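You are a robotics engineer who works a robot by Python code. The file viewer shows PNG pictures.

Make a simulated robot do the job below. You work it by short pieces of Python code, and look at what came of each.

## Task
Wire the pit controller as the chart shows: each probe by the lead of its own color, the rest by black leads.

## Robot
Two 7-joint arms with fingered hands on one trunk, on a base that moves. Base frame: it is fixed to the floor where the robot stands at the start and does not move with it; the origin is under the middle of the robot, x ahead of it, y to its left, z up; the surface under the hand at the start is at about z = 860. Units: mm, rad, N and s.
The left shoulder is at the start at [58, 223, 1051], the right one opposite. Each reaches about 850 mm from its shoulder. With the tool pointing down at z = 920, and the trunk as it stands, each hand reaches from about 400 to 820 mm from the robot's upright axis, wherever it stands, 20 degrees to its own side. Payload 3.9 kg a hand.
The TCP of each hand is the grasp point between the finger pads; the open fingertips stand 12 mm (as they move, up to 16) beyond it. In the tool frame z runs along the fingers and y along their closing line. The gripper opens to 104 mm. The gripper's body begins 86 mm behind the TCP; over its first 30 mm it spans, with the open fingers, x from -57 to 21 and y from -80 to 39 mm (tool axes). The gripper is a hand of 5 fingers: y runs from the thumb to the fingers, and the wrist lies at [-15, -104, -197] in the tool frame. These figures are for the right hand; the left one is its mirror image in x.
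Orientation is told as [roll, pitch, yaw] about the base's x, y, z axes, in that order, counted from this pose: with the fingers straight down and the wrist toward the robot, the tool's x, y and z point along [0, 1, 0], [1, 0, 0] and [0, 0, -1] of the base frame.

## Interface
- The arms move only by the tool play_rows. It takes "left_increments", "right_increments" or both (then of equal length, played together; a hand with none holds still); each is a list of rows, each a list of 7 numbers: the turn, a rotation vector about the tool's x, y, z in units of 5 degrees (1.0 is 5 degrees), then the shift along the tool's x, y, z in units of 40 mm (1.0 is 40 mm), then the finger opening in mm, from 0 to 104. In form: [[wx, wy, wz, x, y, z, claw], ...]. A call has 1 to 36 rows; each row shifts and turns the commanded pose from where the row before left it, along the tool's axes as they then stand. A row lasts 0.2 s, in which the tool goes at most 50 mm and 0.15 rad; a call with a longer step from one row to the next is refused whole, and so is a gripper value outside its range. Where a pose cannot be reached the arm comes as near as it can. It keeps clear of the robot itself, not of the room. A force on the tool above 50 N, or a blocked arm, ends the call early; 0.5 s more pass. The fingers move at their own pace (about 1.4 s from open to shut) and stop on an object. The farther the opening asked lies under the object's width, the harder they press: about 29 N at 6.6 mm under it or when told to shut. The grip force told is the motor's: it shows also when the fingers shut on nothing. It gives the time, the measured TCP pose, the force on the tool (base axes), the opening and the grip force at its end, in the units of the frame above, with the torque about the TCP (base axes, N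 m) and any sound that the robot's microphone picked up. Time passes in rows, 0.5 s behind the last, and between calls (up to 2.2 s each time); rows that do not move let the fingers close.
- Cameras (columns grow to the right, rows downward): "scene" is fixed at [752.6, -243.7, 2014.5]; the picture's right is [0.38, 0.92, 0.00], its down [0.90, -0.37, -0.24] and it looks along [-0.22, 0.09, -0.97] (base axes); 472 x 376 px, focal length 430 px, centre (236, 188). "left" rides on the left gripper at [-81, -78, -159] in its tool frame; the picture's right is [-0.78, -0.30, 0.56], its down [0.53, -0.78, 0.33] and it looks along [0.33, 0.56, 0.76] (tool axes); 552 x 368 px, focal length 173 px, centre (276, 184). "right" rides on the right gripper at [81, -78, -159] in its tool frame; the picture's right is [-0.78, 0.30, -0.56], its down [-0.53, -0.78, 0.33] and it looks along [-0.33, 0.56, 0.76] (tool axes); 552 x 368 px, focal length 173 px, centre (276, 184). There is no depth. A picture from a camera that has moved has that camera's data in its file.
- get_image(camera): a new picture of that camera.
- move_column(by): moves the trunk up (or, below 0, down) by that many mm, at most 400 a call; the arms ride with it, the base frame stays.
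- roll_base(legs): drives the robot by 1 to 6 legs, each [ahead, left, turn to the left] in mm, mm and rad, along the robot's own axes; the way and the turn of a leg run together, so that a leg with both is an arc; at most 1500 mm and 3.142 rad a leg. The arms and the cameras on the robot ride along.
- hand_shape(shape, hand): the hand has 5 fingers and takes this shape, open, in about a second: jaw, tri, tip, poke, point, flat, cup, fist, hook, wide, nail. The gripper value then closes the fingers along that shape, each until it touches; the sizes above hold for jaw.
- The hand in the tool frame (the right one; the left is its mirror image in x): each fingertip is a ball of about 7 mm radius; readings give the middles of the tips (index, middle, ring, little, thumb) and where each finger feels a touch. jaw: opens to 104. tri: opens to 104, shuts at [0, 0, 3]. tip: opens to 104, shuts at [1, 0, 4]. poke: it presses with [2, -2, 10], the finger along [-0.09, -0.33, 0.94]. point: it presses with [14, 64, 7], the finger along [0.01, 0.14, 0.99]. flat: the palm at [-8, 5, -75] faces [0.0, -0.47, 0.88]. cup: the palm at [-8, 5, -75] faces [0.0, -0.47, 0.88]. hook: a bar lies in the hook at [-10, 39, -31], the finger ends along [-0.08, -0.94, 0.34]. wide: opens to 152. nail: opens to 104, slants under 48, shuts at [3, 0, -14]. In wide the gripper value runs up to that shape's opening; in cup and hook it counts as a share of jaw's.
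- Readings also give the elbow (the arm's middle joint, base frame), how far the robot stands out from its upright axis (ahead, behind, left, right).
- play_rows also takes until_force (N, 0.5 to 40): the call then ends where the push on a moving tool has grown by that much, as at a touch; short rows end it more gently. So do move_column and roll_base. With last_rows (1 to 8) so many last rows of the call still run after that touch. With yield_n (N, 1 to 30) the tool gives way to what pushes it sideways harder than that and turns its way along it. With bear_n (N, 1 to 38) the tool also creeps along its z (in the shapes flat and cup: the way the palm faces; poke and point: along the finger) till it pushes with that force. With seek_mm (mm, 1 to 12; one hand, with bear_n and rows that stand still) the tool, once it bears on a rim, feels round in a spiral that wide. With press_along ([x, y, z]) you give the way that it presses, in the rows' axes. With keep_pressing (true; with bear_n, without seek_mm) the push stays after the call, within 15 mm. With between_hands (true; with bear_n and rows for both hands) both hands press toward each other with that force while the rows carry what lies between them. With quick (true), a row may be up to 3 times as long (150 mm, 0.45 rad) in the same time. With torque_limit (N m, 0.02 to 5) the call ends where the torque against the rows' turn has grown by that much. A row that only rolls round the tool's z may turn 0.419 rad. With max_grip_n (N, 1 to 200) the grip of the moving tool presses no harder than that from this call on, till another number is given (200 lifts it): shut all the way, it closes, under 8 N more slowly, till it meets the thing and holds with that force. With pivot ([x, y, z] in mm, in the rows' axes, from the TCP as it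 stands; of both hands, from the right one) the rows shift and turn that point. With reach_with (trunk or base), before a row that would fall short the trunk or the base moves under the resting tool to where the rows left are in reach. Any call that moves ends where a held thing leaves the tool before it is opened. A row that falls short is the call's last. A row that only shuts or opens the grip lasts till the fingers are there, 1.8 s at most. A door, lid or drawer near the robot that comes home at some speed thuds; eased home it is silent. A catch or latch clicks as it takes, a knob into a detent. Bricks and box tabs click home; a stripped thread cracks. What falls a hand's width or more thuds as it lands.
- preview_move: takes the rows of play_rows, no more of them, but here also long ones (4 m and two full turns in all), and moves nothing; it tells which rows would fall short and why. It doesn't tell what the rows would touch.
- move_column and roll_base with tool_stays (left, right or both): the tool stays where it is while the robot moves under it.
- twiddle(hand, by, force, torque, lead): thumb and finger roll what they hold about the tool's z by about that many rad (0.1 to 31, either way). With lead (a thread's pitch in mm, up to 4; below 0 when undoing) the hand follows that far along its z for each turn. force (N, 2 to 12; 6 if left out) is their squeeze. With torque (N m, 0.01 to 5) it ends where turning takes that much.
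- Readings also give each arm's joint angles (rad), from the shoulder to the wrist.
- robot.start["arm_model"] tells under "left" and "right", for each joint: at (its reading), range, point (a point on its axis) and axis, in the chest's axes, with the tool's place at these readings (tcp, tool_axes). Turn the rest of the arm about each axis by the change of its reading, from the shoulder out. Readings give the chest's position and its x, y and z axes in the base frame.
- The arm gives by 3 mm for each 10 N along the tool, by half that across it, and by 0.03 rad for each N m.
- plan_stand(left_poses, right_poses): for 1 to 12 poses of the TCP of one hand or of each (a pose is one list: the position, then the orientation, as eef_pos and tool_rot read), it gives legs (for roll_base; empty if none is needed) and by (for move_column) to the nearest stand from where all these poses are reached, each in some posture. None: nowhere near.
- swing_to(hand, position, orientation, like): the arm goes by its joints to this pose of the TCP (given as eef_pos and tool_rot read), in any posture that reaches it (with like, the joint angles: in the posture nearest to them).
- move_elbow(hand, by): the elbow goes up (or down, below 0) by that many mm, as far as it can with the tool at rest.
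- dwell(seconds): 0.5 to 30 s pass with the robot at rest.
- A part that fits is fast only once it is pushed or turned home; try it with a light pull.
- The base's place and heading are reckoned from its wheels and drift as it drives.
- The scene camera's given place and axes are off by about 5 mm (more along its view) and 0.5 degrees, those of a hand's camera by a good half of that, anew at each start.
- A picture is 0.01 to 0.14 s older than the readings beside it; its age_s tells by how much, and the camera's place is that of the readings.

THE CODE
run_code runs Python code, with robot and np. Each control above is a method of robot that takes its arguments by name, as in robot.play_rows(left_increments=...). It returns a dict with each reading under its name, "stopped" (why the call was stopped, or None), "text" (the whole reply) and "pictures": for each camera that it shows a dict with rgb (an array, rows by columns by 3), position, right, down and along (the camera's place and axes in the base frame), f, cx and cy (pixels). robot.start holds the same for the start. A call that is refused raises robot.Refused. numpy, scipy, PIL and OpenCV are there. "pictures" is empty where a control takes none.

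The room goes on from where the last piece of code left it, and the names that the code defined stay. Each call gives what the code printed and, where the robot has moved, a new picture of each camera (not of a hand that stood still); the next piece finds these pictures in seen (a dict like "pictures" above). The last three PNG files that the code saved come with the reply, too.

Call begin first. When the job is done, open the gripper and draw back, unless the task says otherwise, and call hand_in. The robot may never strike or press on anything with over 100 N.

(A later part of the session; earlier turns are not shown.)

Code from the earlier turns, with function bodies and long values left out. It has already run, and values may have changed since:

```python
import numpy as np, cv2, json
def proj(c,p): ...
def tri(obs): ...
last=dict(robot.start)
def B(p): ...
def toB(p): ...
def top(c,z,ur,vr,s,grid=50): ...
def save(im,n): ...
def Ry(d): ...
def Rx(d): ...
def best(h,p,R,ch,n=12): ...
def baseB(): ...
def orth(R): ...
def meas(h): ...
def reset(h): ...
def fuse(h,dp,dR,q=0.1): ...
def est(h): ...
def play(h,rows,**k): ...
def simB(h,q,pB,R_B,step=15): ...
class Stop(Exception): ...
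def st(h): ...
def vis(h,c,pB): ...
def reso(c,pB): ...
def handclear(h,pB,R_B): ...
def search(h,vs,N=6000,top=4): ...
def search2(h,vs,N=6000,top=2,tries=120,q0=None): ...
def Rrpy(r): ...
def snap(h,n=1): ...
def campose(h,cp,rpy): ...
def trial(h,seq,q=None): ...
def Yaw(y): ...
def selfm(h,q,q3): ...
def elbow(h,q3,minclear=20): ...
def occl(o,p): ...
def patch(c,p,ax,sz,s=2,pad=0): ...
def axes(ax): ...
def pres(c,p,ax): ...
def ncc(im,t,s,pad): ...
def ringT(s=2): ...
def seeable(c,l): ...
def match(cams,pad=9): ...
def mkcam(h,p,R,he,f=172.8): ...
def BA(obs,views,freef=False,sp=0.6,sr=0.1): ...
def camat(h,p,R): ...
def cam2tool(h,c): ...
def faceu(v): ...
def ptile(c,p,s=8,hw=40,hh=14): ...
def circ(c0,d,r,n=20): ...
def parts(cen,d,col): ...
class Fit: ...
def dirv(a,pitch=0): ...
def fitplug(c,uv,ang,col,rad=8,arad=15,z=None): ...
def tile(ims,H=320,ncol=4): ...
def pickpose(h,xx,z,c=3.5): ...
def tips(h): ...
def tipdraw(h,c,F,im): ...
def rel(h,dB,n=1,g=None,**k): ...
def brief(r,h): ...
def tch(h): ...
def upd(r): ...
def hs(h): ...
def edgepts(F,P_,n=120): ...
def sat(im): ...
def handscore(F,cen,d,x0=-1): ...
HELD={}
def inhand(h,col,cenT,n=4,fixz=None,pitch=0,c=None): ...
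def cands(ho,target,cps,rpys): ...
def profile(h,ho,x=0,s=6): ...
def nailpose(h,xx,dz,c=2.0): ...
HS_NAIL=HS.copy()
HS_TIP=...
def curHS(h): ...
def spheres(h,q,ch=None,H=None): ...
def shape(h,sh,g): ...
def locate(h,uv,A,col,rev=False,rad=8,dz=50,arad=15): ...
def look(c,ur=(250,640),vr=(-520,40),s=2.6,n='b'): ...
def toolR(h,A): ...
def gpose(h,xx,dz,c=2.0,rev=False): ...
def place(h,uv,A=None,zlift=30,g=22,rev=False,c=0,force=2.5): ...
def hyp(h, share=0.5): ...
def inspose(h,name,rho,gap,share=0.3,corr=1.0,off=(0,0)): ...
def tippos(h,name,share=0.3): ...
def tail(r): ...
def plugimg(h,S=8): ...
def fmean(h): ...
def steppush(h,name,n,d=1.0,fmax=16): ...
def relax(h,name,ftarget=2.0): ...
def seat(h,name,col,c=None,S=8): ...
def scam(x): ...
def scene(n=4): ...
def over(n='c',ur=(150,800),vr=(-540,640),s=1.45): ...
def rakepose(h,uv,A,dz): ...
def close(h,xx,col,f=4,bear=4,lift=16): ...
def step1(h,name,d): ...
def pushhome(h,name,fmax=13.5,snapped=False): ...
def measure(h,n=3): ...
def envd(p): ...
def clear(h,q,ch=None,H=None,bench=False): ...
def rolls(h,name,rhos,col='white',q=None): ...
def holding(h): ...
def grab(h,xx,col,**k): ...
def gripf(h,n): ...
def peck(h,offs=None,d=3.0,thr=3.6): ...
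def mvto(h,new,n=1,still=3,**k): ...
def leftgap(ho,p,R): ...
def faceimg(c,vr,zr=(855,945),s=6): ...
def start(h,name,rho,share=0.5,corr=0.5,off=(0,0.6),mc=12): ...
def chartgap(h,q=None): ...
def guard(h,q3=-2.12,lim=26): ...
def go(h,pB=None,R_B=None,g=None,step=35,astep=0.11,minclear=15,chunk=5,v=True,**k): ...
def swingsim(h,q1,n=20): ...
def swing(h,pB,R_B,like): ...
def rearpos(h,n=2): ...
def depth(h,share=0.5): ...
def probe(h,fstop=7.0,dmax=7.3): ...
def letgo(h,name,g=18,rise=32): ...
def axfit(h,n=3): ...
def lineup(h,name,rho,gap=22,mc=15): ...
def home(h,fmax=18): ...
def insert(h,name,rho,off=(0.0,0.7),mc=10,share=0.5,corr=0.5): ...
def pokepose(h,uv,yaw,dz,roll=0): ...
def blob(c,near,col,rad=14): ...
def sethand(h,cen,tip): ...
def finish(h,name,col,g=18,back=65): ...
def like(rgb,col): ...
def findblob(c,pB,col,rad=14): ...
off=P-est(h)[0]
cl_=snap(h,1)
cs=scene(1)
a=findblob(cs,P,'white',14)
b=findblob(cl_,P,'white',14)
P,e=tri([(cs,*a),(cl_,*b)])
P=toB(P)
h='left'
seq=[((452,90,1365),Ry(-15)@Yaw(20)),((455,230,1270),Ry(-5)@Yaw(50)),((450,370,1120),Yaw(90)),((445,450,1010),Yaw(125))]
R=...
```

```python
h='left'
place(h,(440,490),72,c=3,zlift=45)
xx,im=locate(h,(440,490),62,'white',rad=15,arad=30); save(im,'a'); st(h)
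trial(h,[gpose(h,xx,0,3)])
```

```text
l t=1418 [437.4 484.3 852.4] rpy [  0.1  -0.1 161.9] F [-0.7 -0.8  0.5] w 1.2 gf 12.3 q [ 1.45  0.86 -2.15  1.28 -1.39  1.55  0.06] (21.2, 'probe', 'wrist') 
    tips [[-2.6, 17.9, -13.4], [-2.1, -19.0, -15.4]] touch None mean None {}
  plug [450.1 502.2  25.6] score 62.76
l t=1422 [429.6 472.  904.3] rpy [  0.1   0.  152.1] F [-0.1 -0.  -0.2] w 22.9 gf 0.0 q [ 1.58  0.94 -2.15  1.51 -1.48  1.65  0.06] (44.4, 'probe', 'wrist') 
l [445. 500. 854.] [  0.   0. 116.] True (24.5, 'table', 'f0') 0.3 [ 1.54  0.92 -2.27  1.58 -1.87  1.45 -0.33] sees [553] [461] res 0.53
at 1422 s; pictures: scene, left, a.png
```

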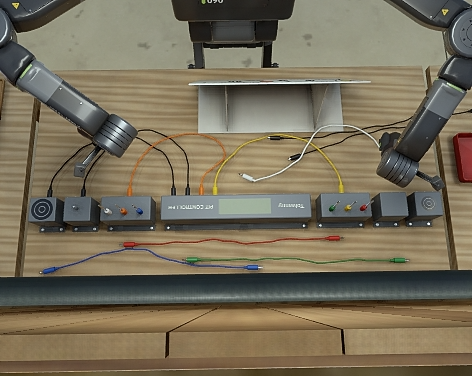

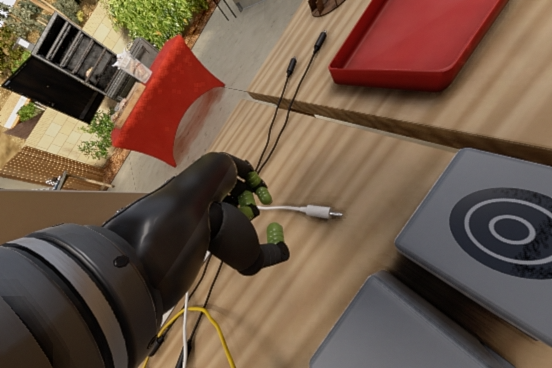

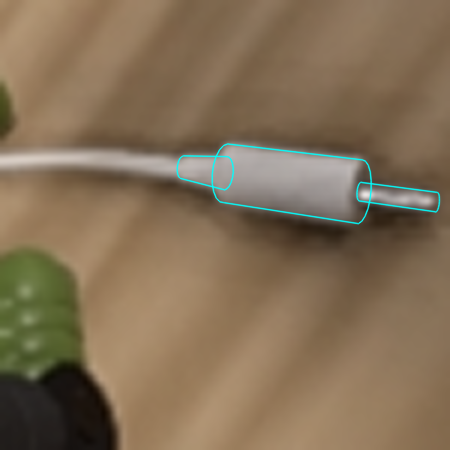

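```python
h='right'; reset(h)
go(h,(420,-80,975),Yaw(-165),g=22,v=False)
xr,im1=locate(h,(453,92),-70,'white',rad=12,arad=30)
grab(h,xr,'white',c=3,mc=7); gripf(h,12); assert holding(h)
h='left'
xx,im2=locate(h,xx[:2],xx[2],'white',rad=10)
grab(h,xx,'white',c=3,mc=7); gripf(h,12); assert holding(h)
save(im1,'a'); save(im2,'b'); rolls('right','white',[15,20,25])
```

```text
plug [ 461.7   83.  -116.9] score 75.96
   (elbow up 42)
r t=1433 [464.2  89.  853.4] rpy [  0.1  -0.  153.3] F [ 0.  -0.3  0.3] w 21.8 gf 0.1 q [ 1.17  0.04 -1.65  0.93 -1.2   1.42  1.25] (10.5, 'dev', 'f20') stopped in row 6 (right hand): the force on the tool changed by as much as was asked; the commanded pose now lies on the row's line, as far along as the tool got
    tips [[2.6, 18.4, -14.3], [2.1, -18.1, -14.6]] touch [[6.2, 14.1, -7.2], None, None, None, None] mean None {}
    tips [[3.6, 9.8, -14.2], [3.5, -13.2, -14.9]] touch [[5.0, 7.8, -10.4], None, None, None, [3.3, -6.7, -15.2]] mean [-0.4  0.2  1.7] {}
r t=1436 [464.2  88.1 866.4] rpy [  0.1   0.  153.3] F [ 0.1 -0.4 -0.2] w 7.6 gf 5.2 q [ 1.19  0.06 -1.64  0.97 -1.2   1.43  1.28] (22.4, 'dev', 'f20') 
    tips [[3.1, 10.2, -13.4], [3.5, -13.2, -14.9]] touch [[2.4, 5.2, -13.8], None, None, None, [2.7, -6.9, -14.6]] mean None {}
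  plug [448.1 502.7  22.6] score 65.05
l t=1443 [442.7 501.2 852.9] rpy [ -0.2   0.2 112.6] F [ 0.4 -0.2 -0.1] w 23.1 gf 0.1 q [ 1.45  0.97 -2.15  1.61 -1.97  1.48 -0.36] (24.9, 'table', 'f0') stopped in row 6 (left hand): the force on the tool changed by as much as was asked; the commanded pose now lies on the row's line, as far along as the tool got
    tips [[-2.6, 18.5, -13.5], [-2.1, -19.0, -15.4]] touch None mean None {}
    tips [[-4.9, 10.2, -14.7], [-3.1, -12.8, -15.9]] touch [[-4.7, 8.4, -10.4], None, None, None, [-3.3, -7.7, -15.3]] mean [-0.3 -0.   1.9] {}
l t=1446 [442.2 500.3 862.8] rpy [ -0.2   0.2 112.6] F [-0.   0.1 -0.4] w 7.4 gf 4.8 q [ 1.47  0.98 -2.15  1.62 -1.97  1.5  -0.36] (34.0, 'table', 'f0') 
    tips [[-3.7, 10.6, -12.3], [-2.3, -13.3, -15.2]] touch [[-4.1, 5.2, -12.9], None, None, None, [-3.3, -6.7, -15.2]] mean None {}
  white 15 True (14.1, 'dev', 'f4') 0.55 [ 1.47  0.87 -1.99  1.67 -1.95  1.38 -0.64] {'table': 29, 'probe': 24, 'chart': 193, 'plug': 5}
  white 20 True (14.1, 'dev', 'f4') 0.6 [ 1.45  0.92 -1.95  1.66 -1.91  1.32 -0.7 ] {'table': 26, 'probe': 28, 'chart': 206, 'plug': 8}
  white 25 True (14.1, 'dev', 'f4') 0.64 [ 1.42  0.96 -1.9   1.65 -1.86  1.27 -0.77] {'table': 24, 'probe': 29, 'chart': 219, 'plug': 11}
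at 1448 s; pictures: scene, right, left, a.png, b.png
```

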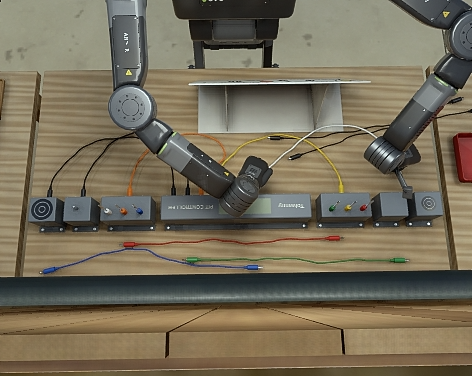

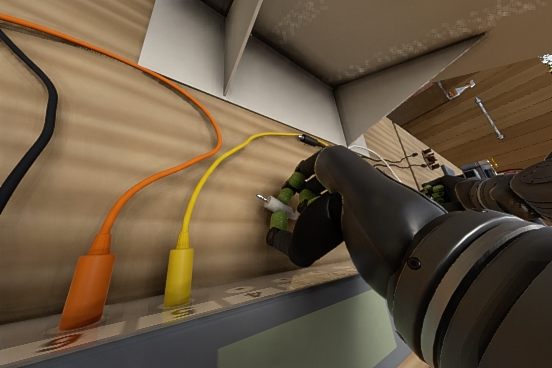

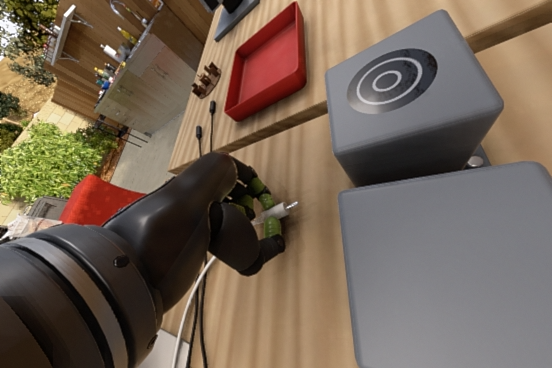

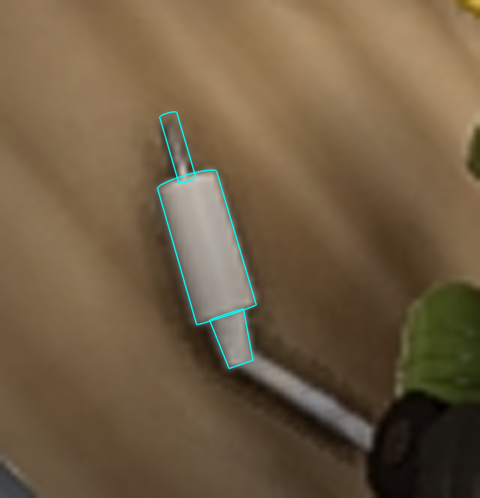

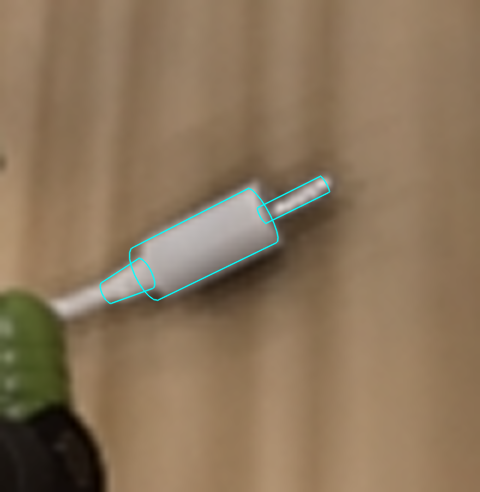

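```python
go('right',(440,85,925),Yaw(-190),v=False,step=22)
go('left',(440,485,935),Yaw(112),v=False,step=25); go('left',(440,400,960),Yaw(112),v=False,step=25)
go('right',(415,-30,950),Yaw(-160),v=False,step=25)
go('left',(440,275,960),Yaw(108),v=False,step=25)
go('right',(415,-160,945),Yaw(-122),v=False,step=25)
go('left',(440,120,945),Rx(-12)@Yaw(100),step=25)
go('right',(420,-276,915),Rx(20)@Yaw(-90),v=False,step=25)
print(holding('left'),holding('right'))
h='right'; im=lineup(h,'white',20); save(im,'a')
```

```text
l t=1460 [441.4 123.7 944.2] rpy [  2.1  11.9 100.3] F [ 0.5 -0.4  0.8] w 5.7 gf 12.1 q [ 1.53  0.28 -1.9   1.73 -1.6   1.67  0.06] (70.3, 'chart', 'upper') 
True True
r t=1464 [ 466.5 -272.   886.7] rpy [ -0.   20.2 -90.4] F [-0.1  0.4 -0.5] w 6.2 gf 12.5 q [ 1.53  0.98 -2.08  1.83 -1.94  1.29 -0.59] (26.7, 'probe', 'cam') 
  inhand [  1.24  -1.23 -13.96] yaw -3.2 tip [ 29.19  -2.8  -13.96] score 1.49
  inhand [  1.35  -1.29 -13.96] yaw -3.1 tip [ 29.31  -2.79 -13.96] score 1.49
  inhand [  1.31  -1.27 -13.96] yaw -3.2 tip [ 29.27  -2.82 -13.96] score 1.50
  touch [[2.9, 4.5, -13.7], [1.6, -7.0, -15.0]] tips [[3.9, 8.6, -14.2], [2.2, -11.6, -15.5]] za -13.9 zb -14.4 -> [  1.4  -1.4 -14.2]
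  axial shift 1.0 cen [  2.4  -1.5 -14.2] tip [ 30.4  -3.  -14.2]
at 1466 s; pictures: scene, right, left, a.png
```

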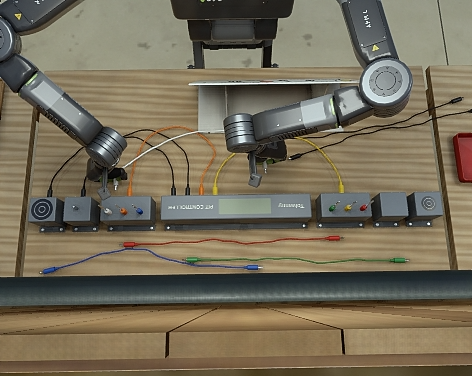

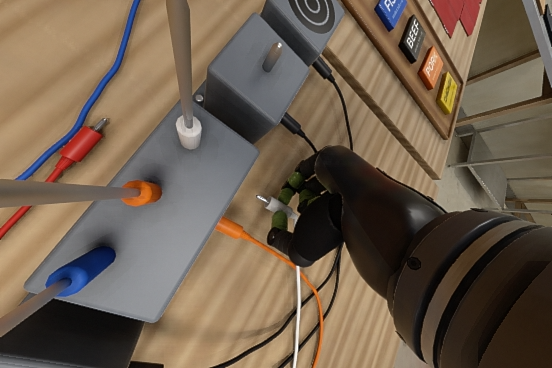

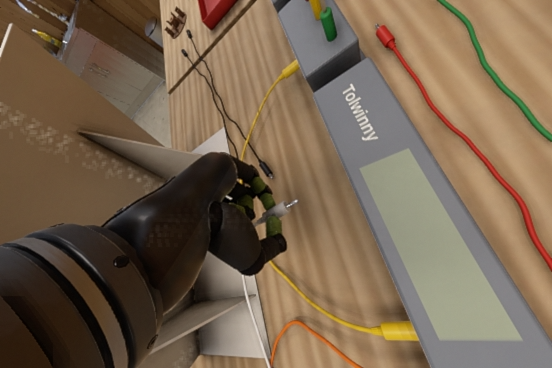

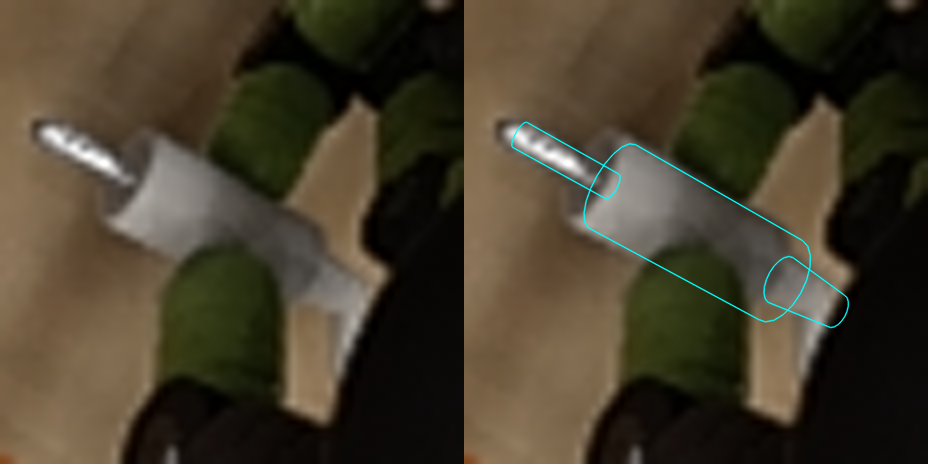

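```python
def axshift(h,s_): H=HELD[h]; H['cen']=H['cen']+H['d']*s_; H['tip']=H['tip']+H['d']*s_
h='right'; axshift(h,2.0)
ok=insert(h,'white',20,off=(0.0,0.6)); print(ok); st(h); hs(h)
if ok: finish(h,'white','white',g=18)
else: save(plugimg(h),'b')
```

```text
end clearance (17.8, 'dev', 'f4') 0.5
   c [-3.  0.  0.] F [-0.1  0.2  0.3] w 5.5 
   c [-1.  0.  0.] F [-0.4 -0.5 -0.2] w 5.5 
   c [0.4 0.  0. ] F [-1.3 -0.8  0.2] w 5.7 
   c [ 1.8 -0.2  0. ] F [-2.8 -0.8 -0.5] w 5.6 
   c [ 3.2 -0.3  0. ] F [-4.5 -0.6 -0.1] w 5.6 
   c [ 4.6 -0.3  0. ] F [-3.5 -1.2 -0.2] w 5.6 
   c [ 6.  -0.6  0. ] F [-4.4 -1.1 -0. ] w 5.6 
  hand depth 4.8 slip 0.0 -> pin 4.8
   c [ 7.3 -0.8  0. ] F [-6.  -0.6 -0. ] w 5.6 
   c [ 8.6 -0.8  0. ] F [-6.2 -0.5 -0. ] w 5.6 
   c [ 9.9 -0.8  0. ] F [-8.2 -1.   0.1] w 5.6 
   c [11.2 -1.   0. ] F [-8.2 -1.1 -0. ] w 5.6 
   c [12.5 -1.2  0. ] F [-10.1  -1.3   0.5] w 5.6 
   c [13.8 -1.4  0. ] F [-11.3  -0.3   0.6] w 5.6 
   c [15.1 -1.4  0. ] F [-13.2  -1.4   1.5] w 5.2 
   c [16.4 -1.7  0.3] F [-15.2  -0.3   1.5] w 5.3 
   c [17.7 -1.7  0.5] F [-12.1   0.2   1.4] w 5.5 snap
   c [18.6 -1.7  0.8] F [-12.5  -0.1   1.3] w 5.5 
True
r t=1485 [ 505.4 -272.9  887. ] rpy [  1.3  20.4 -91.2] F [-13.7   0.4   2.7] w 5.5 gf 23.0 q [ 1.53  0.9  -2.07  1.68 -1.88  1.26 -0.64] (18.3, 'dev', 'f4') 
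    tips [[4.3, 8.8, -13.6], [2.0, -11.5, -14.5]] touch [[3.6, 4.9, -14.2], None, None, None, [1.9, -7.3, -15.3]] mean [-12.5  -0.1   1.3] {}
   c [15.1 -1.7  0.8] F [-8.6 -0.3  0.6] w 5.5 
   c [11.6 -1.7  0.8] F [-3.3 -0.1  0.3] w 5.4 
   c [10.  -1.7  0.8] F [-1.7 -0.2 -0.2] w 5.4 
   c [ 9.1 -1.7  0.8] F [ 1.1 -0.5 -0.5] w 5.3 
    tips [[3.3, 16.8, -14.2], [3.0, -16.8, -14.4]] touch None mean [ 0.7 -0.1 -0.3] {}
r t=1492 [ 499.3 -283.   917.6] rpy [  1.4  20.4 -90.9] F [-0.7 -0.6  0.8] w 18.8 gf 0.0 q [ 1.59  0.97 -2.05  1.76 -1.87  1.32 -0.67] (27.4, 'dev', 'f2') 
  seat white gap -2.00 score 78.15 cam [-11.  14. 210.]
at 1493 s; pictures: scene, right, a.png
```

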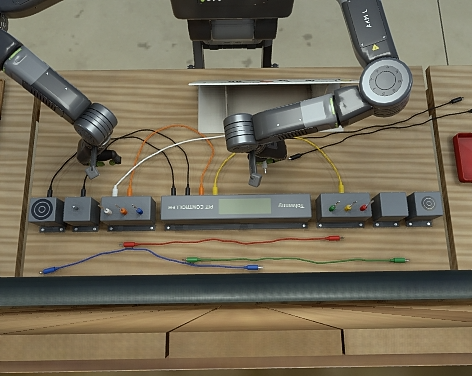

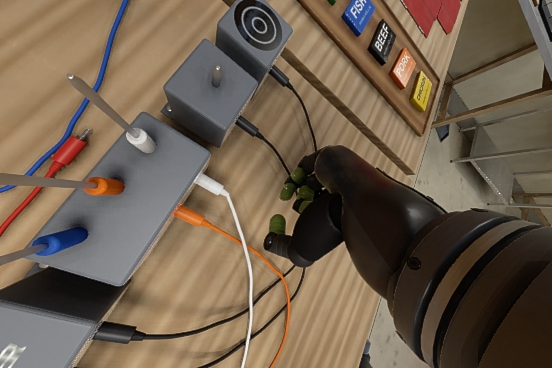

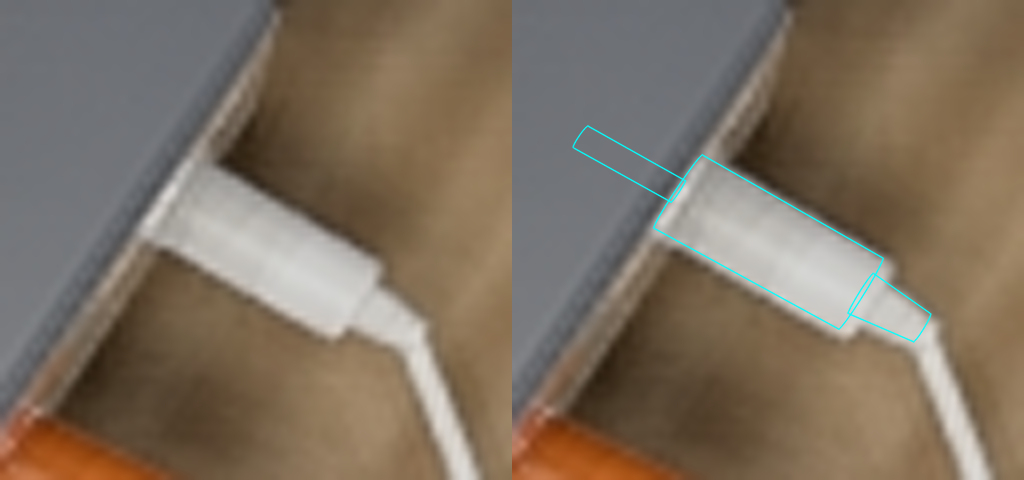

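```python
go('right',(410,-330,1000),Yaw(-90),g=22)
h='left'; reset(h); assert holding(h)
go(h,(430,40,910),Rx(-22)@Yaw(91),step=22,v=False)
im=lineup(h,'4',22); save(im,'a')
```

```text
r t=1495 [ 410.7 -330.7 1000. ] rpy [ -0.1  -0.  -90.2] F [-1.2  0.2 -0.2] w 22.0 gf 0.0 q [ 1.79  1.11 -2.13  2.15 -2.01  1.79 -0.51] (133.3, 'probe', 'cam') 
l t=1497 [470.   25.1 886.7] rpy [ 0.  22.1 89.7] F [0.4 0.3 0.3] w 5.6 gf 11.9 q [ 1.4   0.09 -1.9   1.47 -1.75  1.47 -0.12] (27.5, 'plug', 'f14') 
  inhand [ -7.26  -2.53 -14.09] yaw -5.3 tip [-35.14  -5.11 -14.09] score 1.16
  inhand [ -7.2   -2.62 -14.09] yaw -5.3 tip [-35.09  -5.19 -14.09] score 1.17
  inhand [ -7.2   -2.59 -14.09] yaw -5.3 tip [-35.08  -5.17 -14.09] score 1.16
  touch [[-3.4, 4.1, -13.2], [-2.1, -8.3, -13.7]] tips [[-4.0, 8.7, -13.9], [-1.5, -12.5, -15.5]] za -12.8 zb -13.8 -> [ -6.9  -2.3 -13.5]
  axial shift -2.0 cen [ -4.9  -2.1 -13.5] tip [-32.8  -4.6 -13.5]
at 1499 s; pictures: scene, right, left, a.png
```

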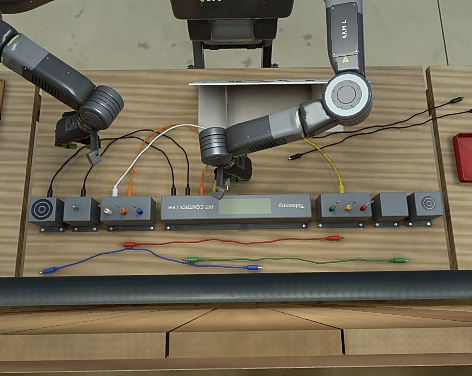

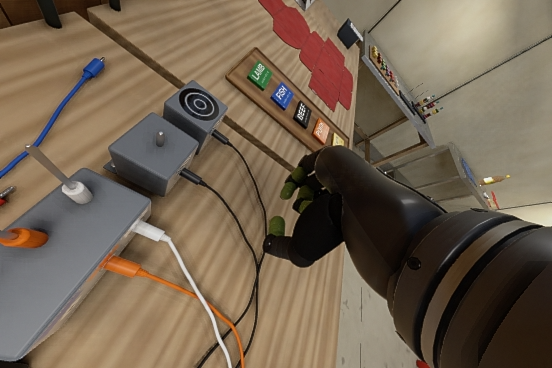

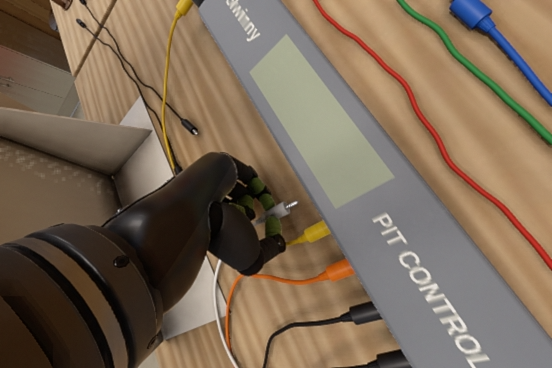

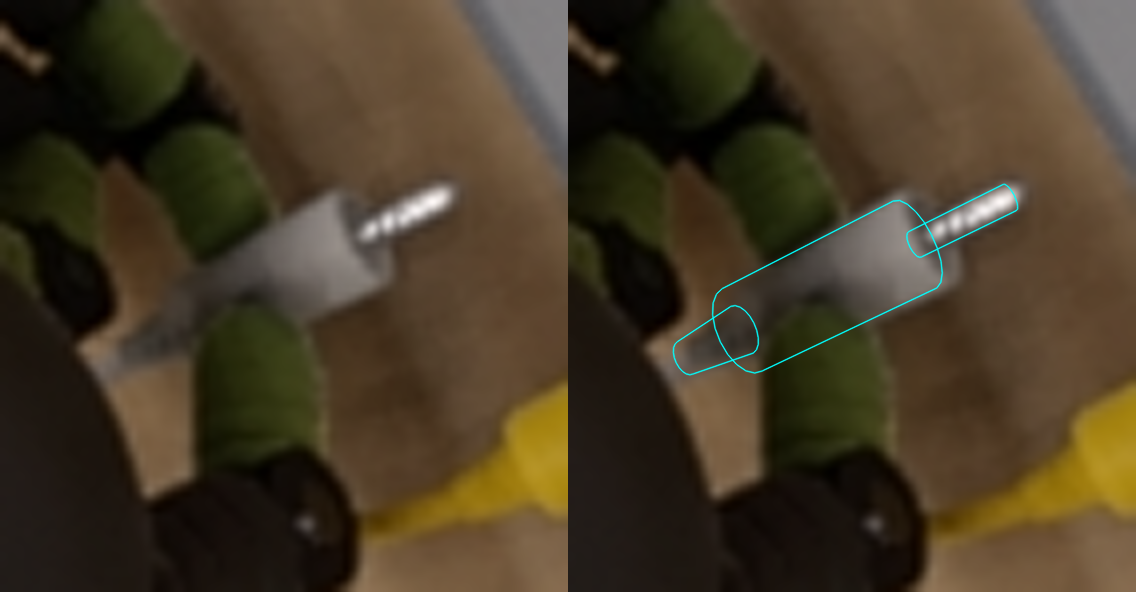

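```python
h='left'; axshift(h,2.0)
ok=insert(h,'4',22,off=(1.0,0.2)); print(ok); st(h); hs(h)
if ok:
    finish(h,'4','white',g=18); go(h,(445,200,980),Rx(-10)@Yaw(95),g=22,v=False); go(h,(450,520,1040),Yaw(90)); over()
else: save(plugimg(h),'b')
```

```text
end clearance (21.3, 'dev', 'f4') 0.47
   c [-3.  0.  0.] F [0.1 0.  0. ] w 5.2 
   c [-1.  0.  0.] F [-0.2 -0.1 -0.4] w 5.1 
   c [0.4 0.  0. ] F [-0.  -0.5 -0.2] w 5.2 
   c [1.8 0.  0. ] F [-0.2 -0.2 -0.7] w 5.2 
   c [3.2 0.  0. ] F [-1.  -0.3 -0.2] w 5.2 
   c [4.6 0.  0. ] F [-2.4 -0.  -0. ] w 5.2 
   c [6. 0. 0.] F [-4.  -0.1 -0. ] w 5.2 
  hand depth 4.3 slip 0.0 -> pin 4.3
   c [7.3 0.  0. ] F [-3.5 -0.   0.2] w 5.2 
   c [8.6 0.  0. ] F [-3.9 -0.  -0.1] w 5.2 
   c [9.9 0.  0. ] F [-5.4  0.2  0.1] w 5.2 
   c [11.2  0.   0. ] F [-6.6  0.5 -0.2] w 5.2 
   c [12.5  0.   0. ] F [-7.5  0.9 -0.2] w 5.2 
   c [13.8  0.2  0. ] F [-8.  -0.5  0.2] w 5.2 
   c [15.1  0.2  0. ] F [-10.9  -0.2   0.4] w 5.2 
   c [16.4  0.2  0. ] F [-12.5   0.    0. ] w 5.2 
   c [17.7  0.2  0. ] F [-13.4  -0.1  -0.2] w 5.2 
   c [19.   0.2  0. ] F [-12.7  -0.2   0. ] w 5.2 snap
   c [19.9  0.2  0. ] F [-10.2  -0.4   0.6] w 5.2 
   c [20.8  0.2  0. ] F [-12.   -0.7   0.3] w 5.2 
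   c [21.7  0.2  0. ] F [-13.6  -1.1  -0.7] w 5.2 
True
l t=1520 [507.2  28.1 887.8] rpy [-2.  22.2 91. ] F [-13.8  -1.7  -0.8] w 5.2 gf 22.7 q [ 1.4   0.07 -1.89  1.35 -1.75  1.46 -0.18] (20.0, 'dev', 'f4') 
    tips [[-3.7, 8.2, -14.5], [-2.3, -12.1, -15.8]] touch [[-3.2, 3.6, -13.2], None, None, None, [-1.4, -7.9, -14.2]] mean [-13.6  -1.1  -0.7] {}
   c [18.2  0.2  0. ] F [-9.3 -2.1 -0. ] w 5.2 
   c [14.7  0.2  0. ] F [-2.9 -3.6 -1.4] w 5.1 
   c [13.3  0.2  0. ] F [-1.4 -2.7 -0.6] w 5.2 
   c [12.6  0.2  0. ] F [ 0.8 -3.4 -0.4] w 5.2 
    tips [[-2.9, 16.9, -14.0], [-2.9, -17.1, -15.2]] touch None mean [ 0.  -0.1  0.2] {}
l t=1530 [499.7  41.4 918. ] rpy [-2.  22.  91.1] F [ 0.8 -0.6  0.3] w 18.7 gf 0.0 q [ 1.46  0.13 -1.87  1.47 -1.73  1.5  -0.14] (27.4, 'dev', 'f2') 
  seat 4 gap 1.25 score 72.65 cam [-12.   2. 209.]
l t=1536 [ 451.  521. 1040.] rpy [ 0.  -0.  89.9] F [ 0.6 -0.2 -0.1] w 22.7 gf 0.0 q [ 1.92  1.26 -2.12  1.95 -2.05  1.74 -0.89] (108.8, 'chart', 'wrist')
at 1536 s; pictures: scene, left, a.png, c.png
```

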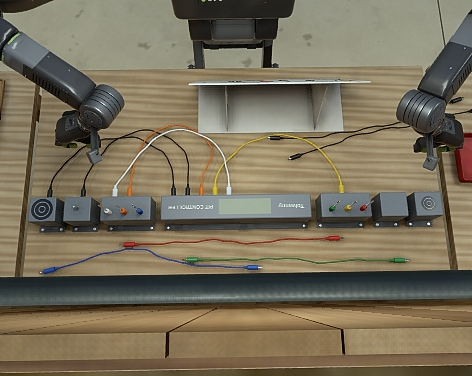

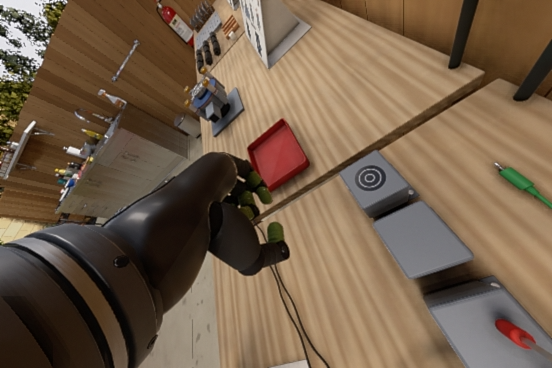

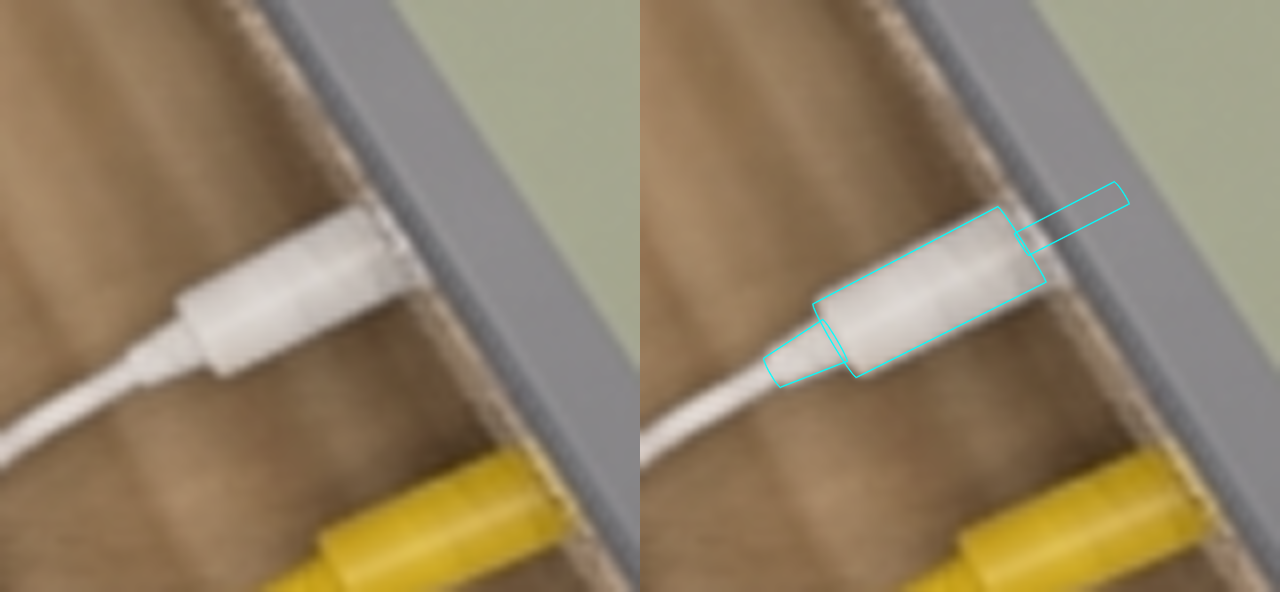

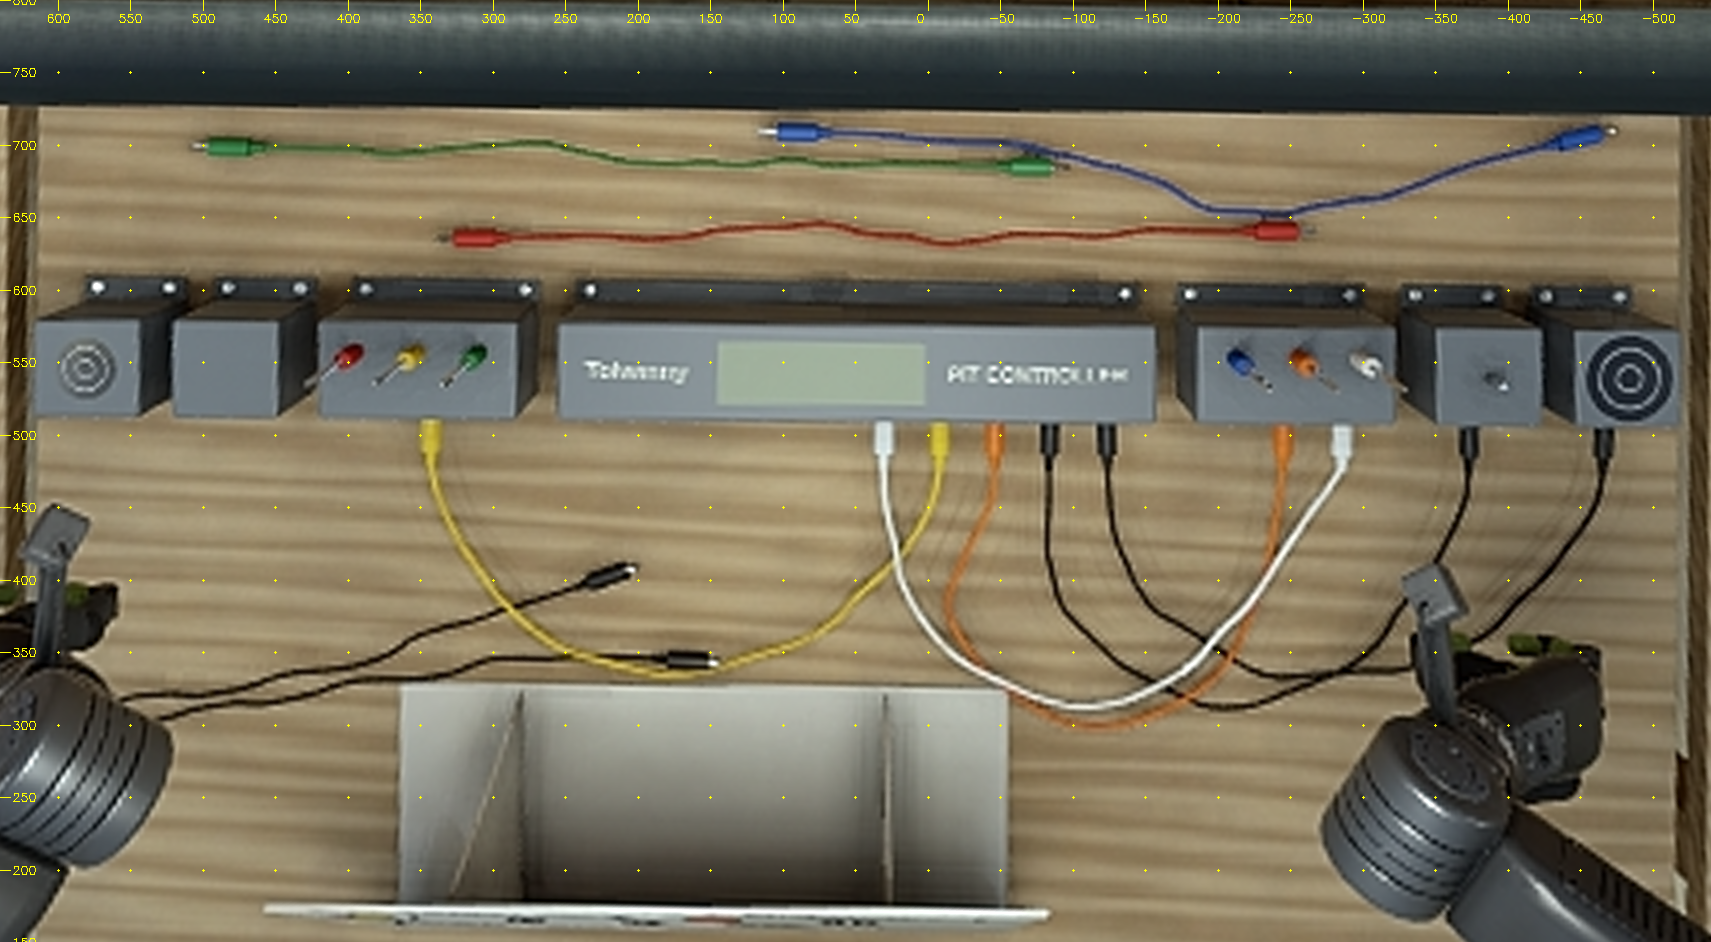

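```python
HS_POKE=HS_NAIL.copy()
HS_POKE[0]=[2,1,3,7]; HS_POKE[1]=[3,8,-15,7.5]; HS_POKE[2]=[5,18,-38,9]; HS_POKE[3]=[-9,24,-35,11]; HS_POKE[4]=[7,29,-60,12]; HS_POKE[5]=[-9,30,-55,11]
HS_POKE[11]=[-9,-3,-41,8]; HS_POKE[13]=[-36,-7,-55,11]; HS_POKE[14]=[8,-4,-40,8]; HS_POKE[15]=[5,-26,-42,10]; HS_POKE[16]=[3,-44,-58,11]
def curHS(h): return {'nail':HS_NAIL,'poke':HS_POKE}.get(last[h+'_shape'],HS_TIP)
def rawclear(h,q):
    C,r,nm=spheres(h,q); d=envd(toB(C)); return {k:(round(float((v-r).min())),nm[int(np.argmin(v-r))]) for k,v in d.items() if k in('dev','probe','chart','wall')}
TIPC=np.array([2,1.5,3.4])
h='left'; sv=last[h+'_shape']; last[h+'_shape']='poke'
try:
    qa=trial(h,[((480,380,1090),Yaw(60)),((620,200,1080),Yaw(35))])
    for yw,ro in ((35,25),(20,25),(45,25),(35,32),(20,15)):
        q=simB(h,qa,*pokepose(h,(640,235),yw,60,ro))[0][-1]
        a=simB(h,q,*pokepose(h,(622,235),yw,0.5,ro)); b=simB(h,a[0][-1],*pokepose(h,(722,245),yw,0.5,0))
        print(yw,ro,a[1],round(a[3],2),rawclear(h,a[0][-1]),b[1],b[2],round(b[3],2))
finally: last[h+'_shape']=sv
```

```text
l [ 480  380 1090] [ 0.  0. 60.] True (97.4, 'probe', 'f0') 0.26 [ 1.98  1.02 -2.03  2.14 -2.    1.72 -1.02] sees [553] [179] res 0.04
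l [ 620  200 1080] [ 0.  0. 35.] True (47.0, 'probe', 'f0') 0.32 [ 1.83  0.46 -1.94  1.61 -1.99  1.45 -1.32] sees [374] [29] res 0.22
35 25 True 0.66 {'dev': (3, 'f16'), 'probe': (18, 'f21'), 'chart': (40, 'upper'), 'wall': (99, 'cam')} True (24.6, 'probe', 'f21') 0.52
20 25 True 0.65 {'dev': (2, 'f16'), 'probe': (20, 'f21'), 'chart': (40, 'upper'), 'wall': (94, 'f6')} True (23.1, 'dev', 'f16') 0.54
45 25 True 0.66 {'dev': (-2, 'f13'), 'probe': (18, 'f21'), 'chart': (39, 'upper'), 'wall': (86, 'cam')} True (22.7, 'dev', 'f13') 0.52
35 32 True 0.72 {'dev': (11, 'f16'), 'probe': (24, 'f21'), 'chart': (31, 'upper'), 'wall': (79, 'cam')} True (25.9, 'table', 'f0') 0.5
20 15 True 0.57 {'dev': (-8, 'f16'), 'probe': (13, 'f21'), 'chart': (51, 'upper'), 'wall': (105, 'f6')} True (13.6, 'dev', 'f16') 0.55
at 1536 s; pictures: none, as the robot has not moved
```

```python
h='left'; reset(h)
go(h,(480,380,1090),Yaw(60),v=False)
upd(robot.hand_shape(shape='poke',hand=h)); reset(h)
go(h,(630,200,1080),Yaw(35),v=False)
go(h,*pokepose(h,(645,228),35,70,25)); print(tips(h)[[0,4]])
c=snap(h,3); save(top(c,863,(580,800),(60,460),2.8),'b')
```

```text
l t=1544 [645.5 229.7 941.2] rpy [-0.  25.1 34.9] F [-0.2  0.6  0.3] w 0.0 gf 0.1 q [ 1.5   0.43 -1.85  1.07 -1.69  1.21 -1.83] (55.1, 'dev', 'f0') 
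[[ -3.3   0.6   3.1]
 [ -5.5  -3.8 -41.2]]
at 1545 s; pictures: scene, left, b.png
```

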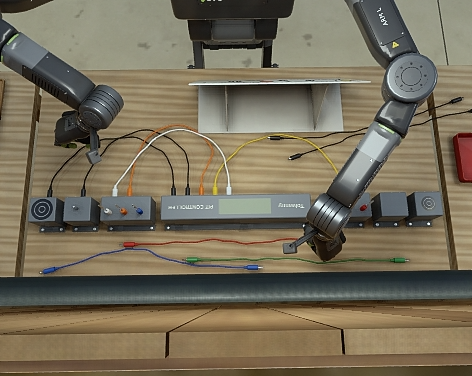

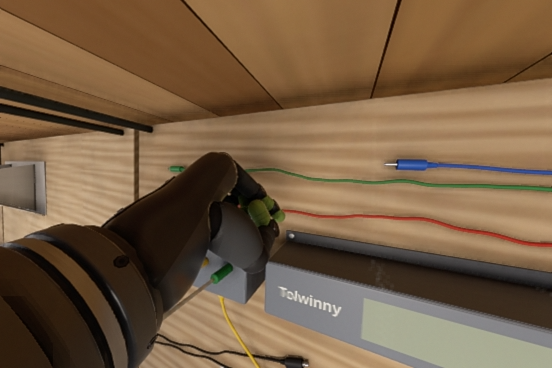

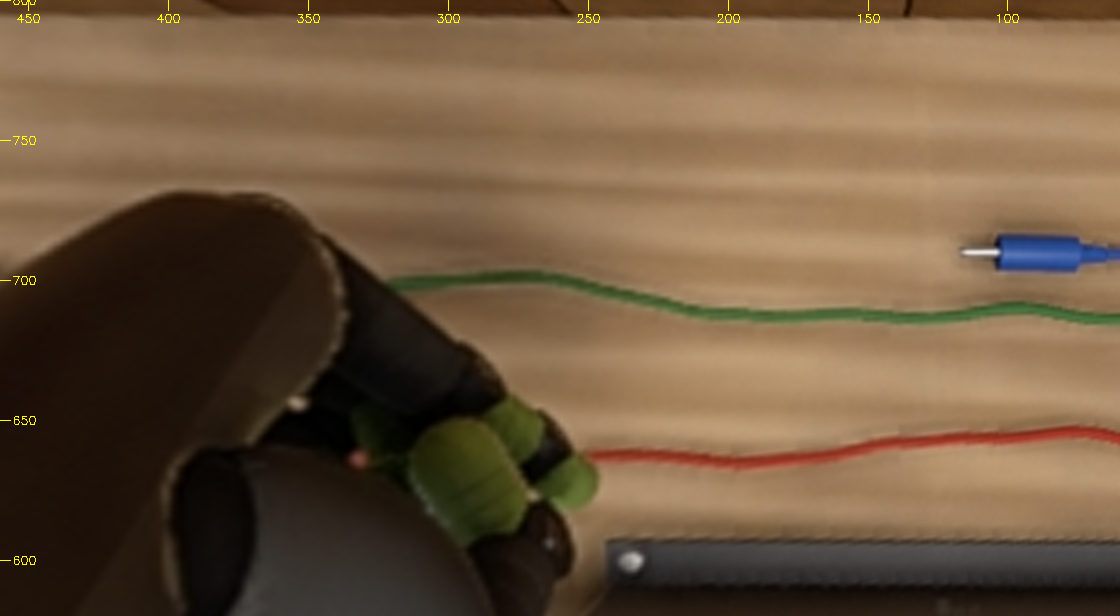

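```python
h='left'
go(h,*pokepose(h,(626,235),35,22,30),step=20,v=False,minclear=12)
go(h,*pokepose(h,(625,235),35,6,30),step=8,v=False,minclear=12,until_force=3)
rel(h,[0,0,-9],n=6,until_force=2); st(h); hs(h); z0=est(h)[0][2]-pokepose(h,(625,235),35,0,30)[0][2]; print('z0',z0)
dz=float(np.clip(z0,-2,1))+0.8
go(h,*pokepose(h,(625,235),35,dz,30),v=False,minclear=12)
go(h,*pokepose(h,(670,236),35,dz,15),step=8,minclear=12,until_force=4,v=False)
go(h,*pokepose(h,(728,238),35,dz,0),step=8,minclear=12,until_force=4)
go(h,*pokepose(h,(722,238),35,20,0),step=10,minclear=12,v=False)
go(h,(670,330,1075),Yaw(30),v=False); go(h,(650,400,1085),Yaw(20))
c=snap(h,3); save(top(c,866,(580,800),(0,520),2.4),'b')
```

```text
l t=1548 [624.4 235.9 869.1] rpy [-0.1 29.8 34.9] F [0.9 1.1 1.7] w 0.0 gf 0.2 q [ 1.36  0.42 -1.84  0.98 -1.66  1.12 -1.89] (23.2, 'probe', 'f21') 
    tips [[-2.9, -2.0, 2.2], [-5.5, -3.8, -41.2]] touch [[-5.1, 2.2, 9.9], None, None, None, None] mean None {}
z0 -3.211443551438151
   (elbow up 30)
l t=1556 [725.5 238.5 870.7] rpy [-0.  -0.  35.1] F [0.8 0.5 1.7] w 0.0 gf 0.1 q [ 1.41  0.19 -2.13  0.79 -2.02  0.93 -1.52] (22.2, 'wall', 'f6') 
l t=1563 [ 649.3  401.  1084.8] rpy [-0.1 -0.1 20. ] F [ 0.5 -0.2 -0.3] w 0.0 gf 0.0 q [ 1.89  0.92 -2.04  1.55 -1.96  1.02 -2.  ] (88.4, 'probe', 'f0')
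at 1563 s; pictures: scene, left, b.png
```

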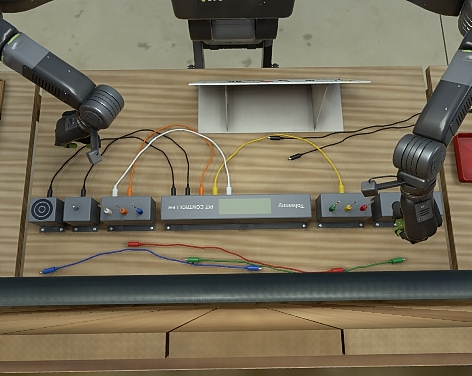

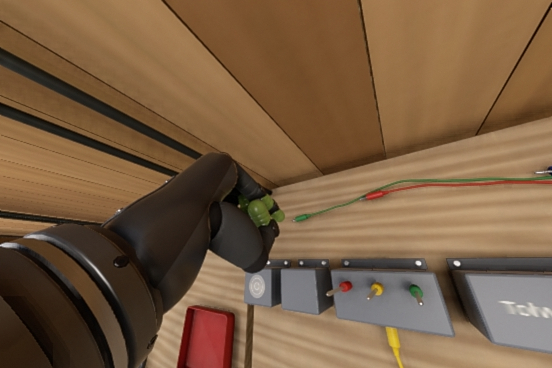

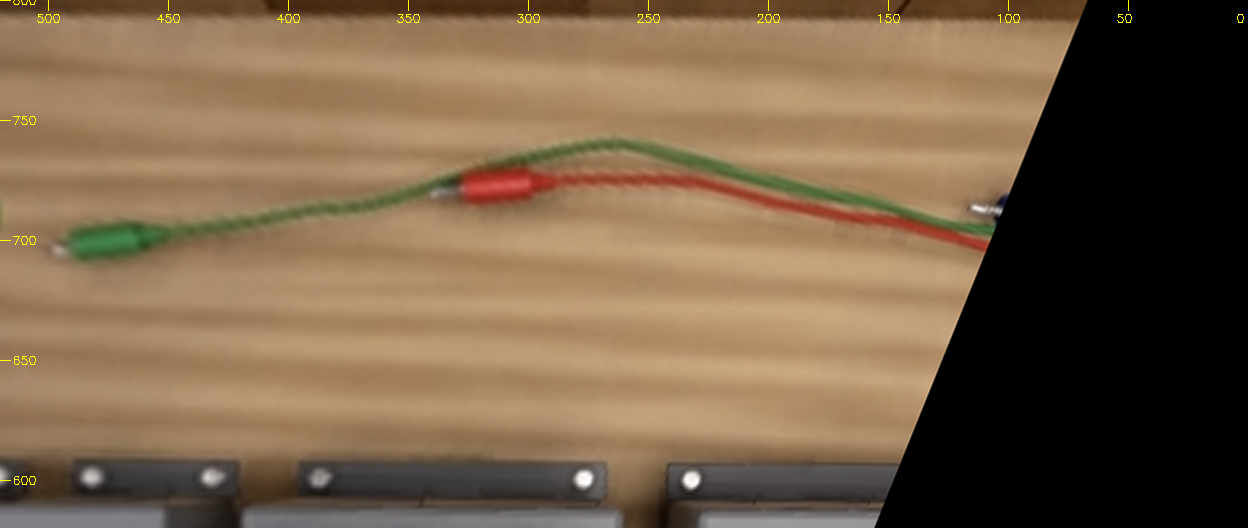

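```python
h='left'
go(h,(690,290,1070),Yaw(35),v=False)
go(h,*pokepose(h,(733,264),35,25,0),step=25,v=False,minclear=10)
go(h,*pokepose(h,(733,264),35,5,0),step=8,v=False,minclear=10,until_force=3)
rel(h,[0,0,-8],n=5,until_force=2); z0=est(h)[0][2]-pokepose(h,(733,264),35,0,0)[0][2]; print('z0',z0); dz=float(np.clip(z0,-2.5,1))+0.8
go(h,*pokepose(h,(733,264),35,dz,0),v=False,minclear=10)
go(h,*pokepose(h,(690,245),35,dz,8),step=8,minclear=10,until_force=4)
go(h,*pokepose(h,(694,245),35,20,8),step=10,minclear=10,v=False)
go(h,*pokepose(h,(700,345),30,110,10),v=False)
c=snap(h,3); save(top(c,866,(580,800),(0,520),2.4),'b')
```

```text
z0 -0.7123806266374686
l t=1575 [688.1 246.3 872.1] rpy [ 0.  8. 35.] F [-0.6  0.3  0.6] w 0.0 gf 0.1 q [ 1.42  0.32 -2.03  0.97 -1.98  0.99 -1.58] (26.6, 'table', 'f0')
at 1577 s; pictures: scene, left, b.png
```

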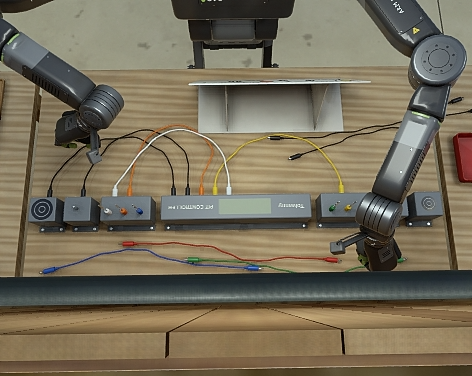

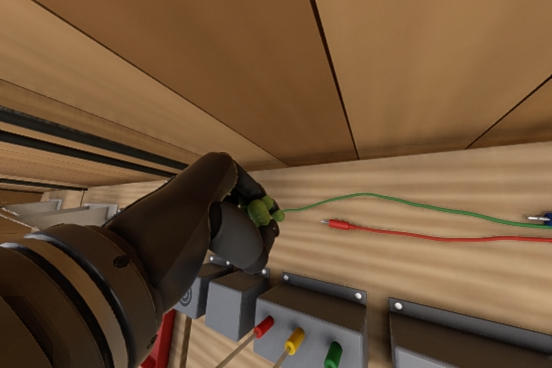

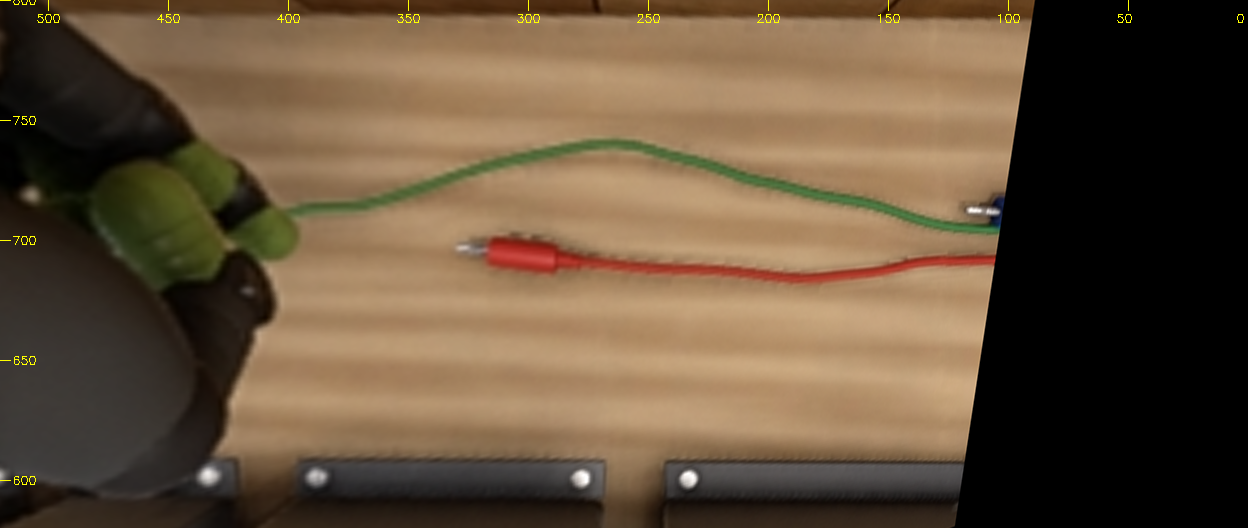

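```python
h='left'
go(h,*pokepose(h,(694,325),55,65,0),v=False,minclear=12)
c=snap(h,3); xx,sc,im=fitplug(c,(694,302),84,'red',rad=8); print(xx,sc); save(im,'a')
TIPC=np.array([2.6,0.5,3.2]); print(tips(h)[0])
go(h,*pokepose(h,xx[:2],55,19,0),step=15,v=False,minclear=12)
rel(h,[0,0,-11],n=8,until_force=2); st(h); hs(h); print('z',est(h)[0][2]-pokepose(h,xx[:2],55,0,0)[0][2])
```

```text
[694.06 301.31  83.22] 0.5695478916168213
[-2.3  1.2  3.2]
l t=1583 [691.8 303.3 882.7] rpy [ 0.2  0.1 54.9] F [-0.3 -0.2 -0.6] w 0.0 gf 0.1 q [ 1.43  0.33 -2.05  0.96 -2.08  1.17 -1.25] (34.7, 'probe', 'f21') stopped in row 8 (left hand): the force on the tool changed by as much as was asked; the commanded pose now lies on the row's line, as far along as the tool got
    tips [[-0.8, -0.1, 3.0], [-5.5, -3.8, -41.2]] touch None mean None {}
z 10.867355455950815
at 1583 s; pictures: scene, left, a.png
```

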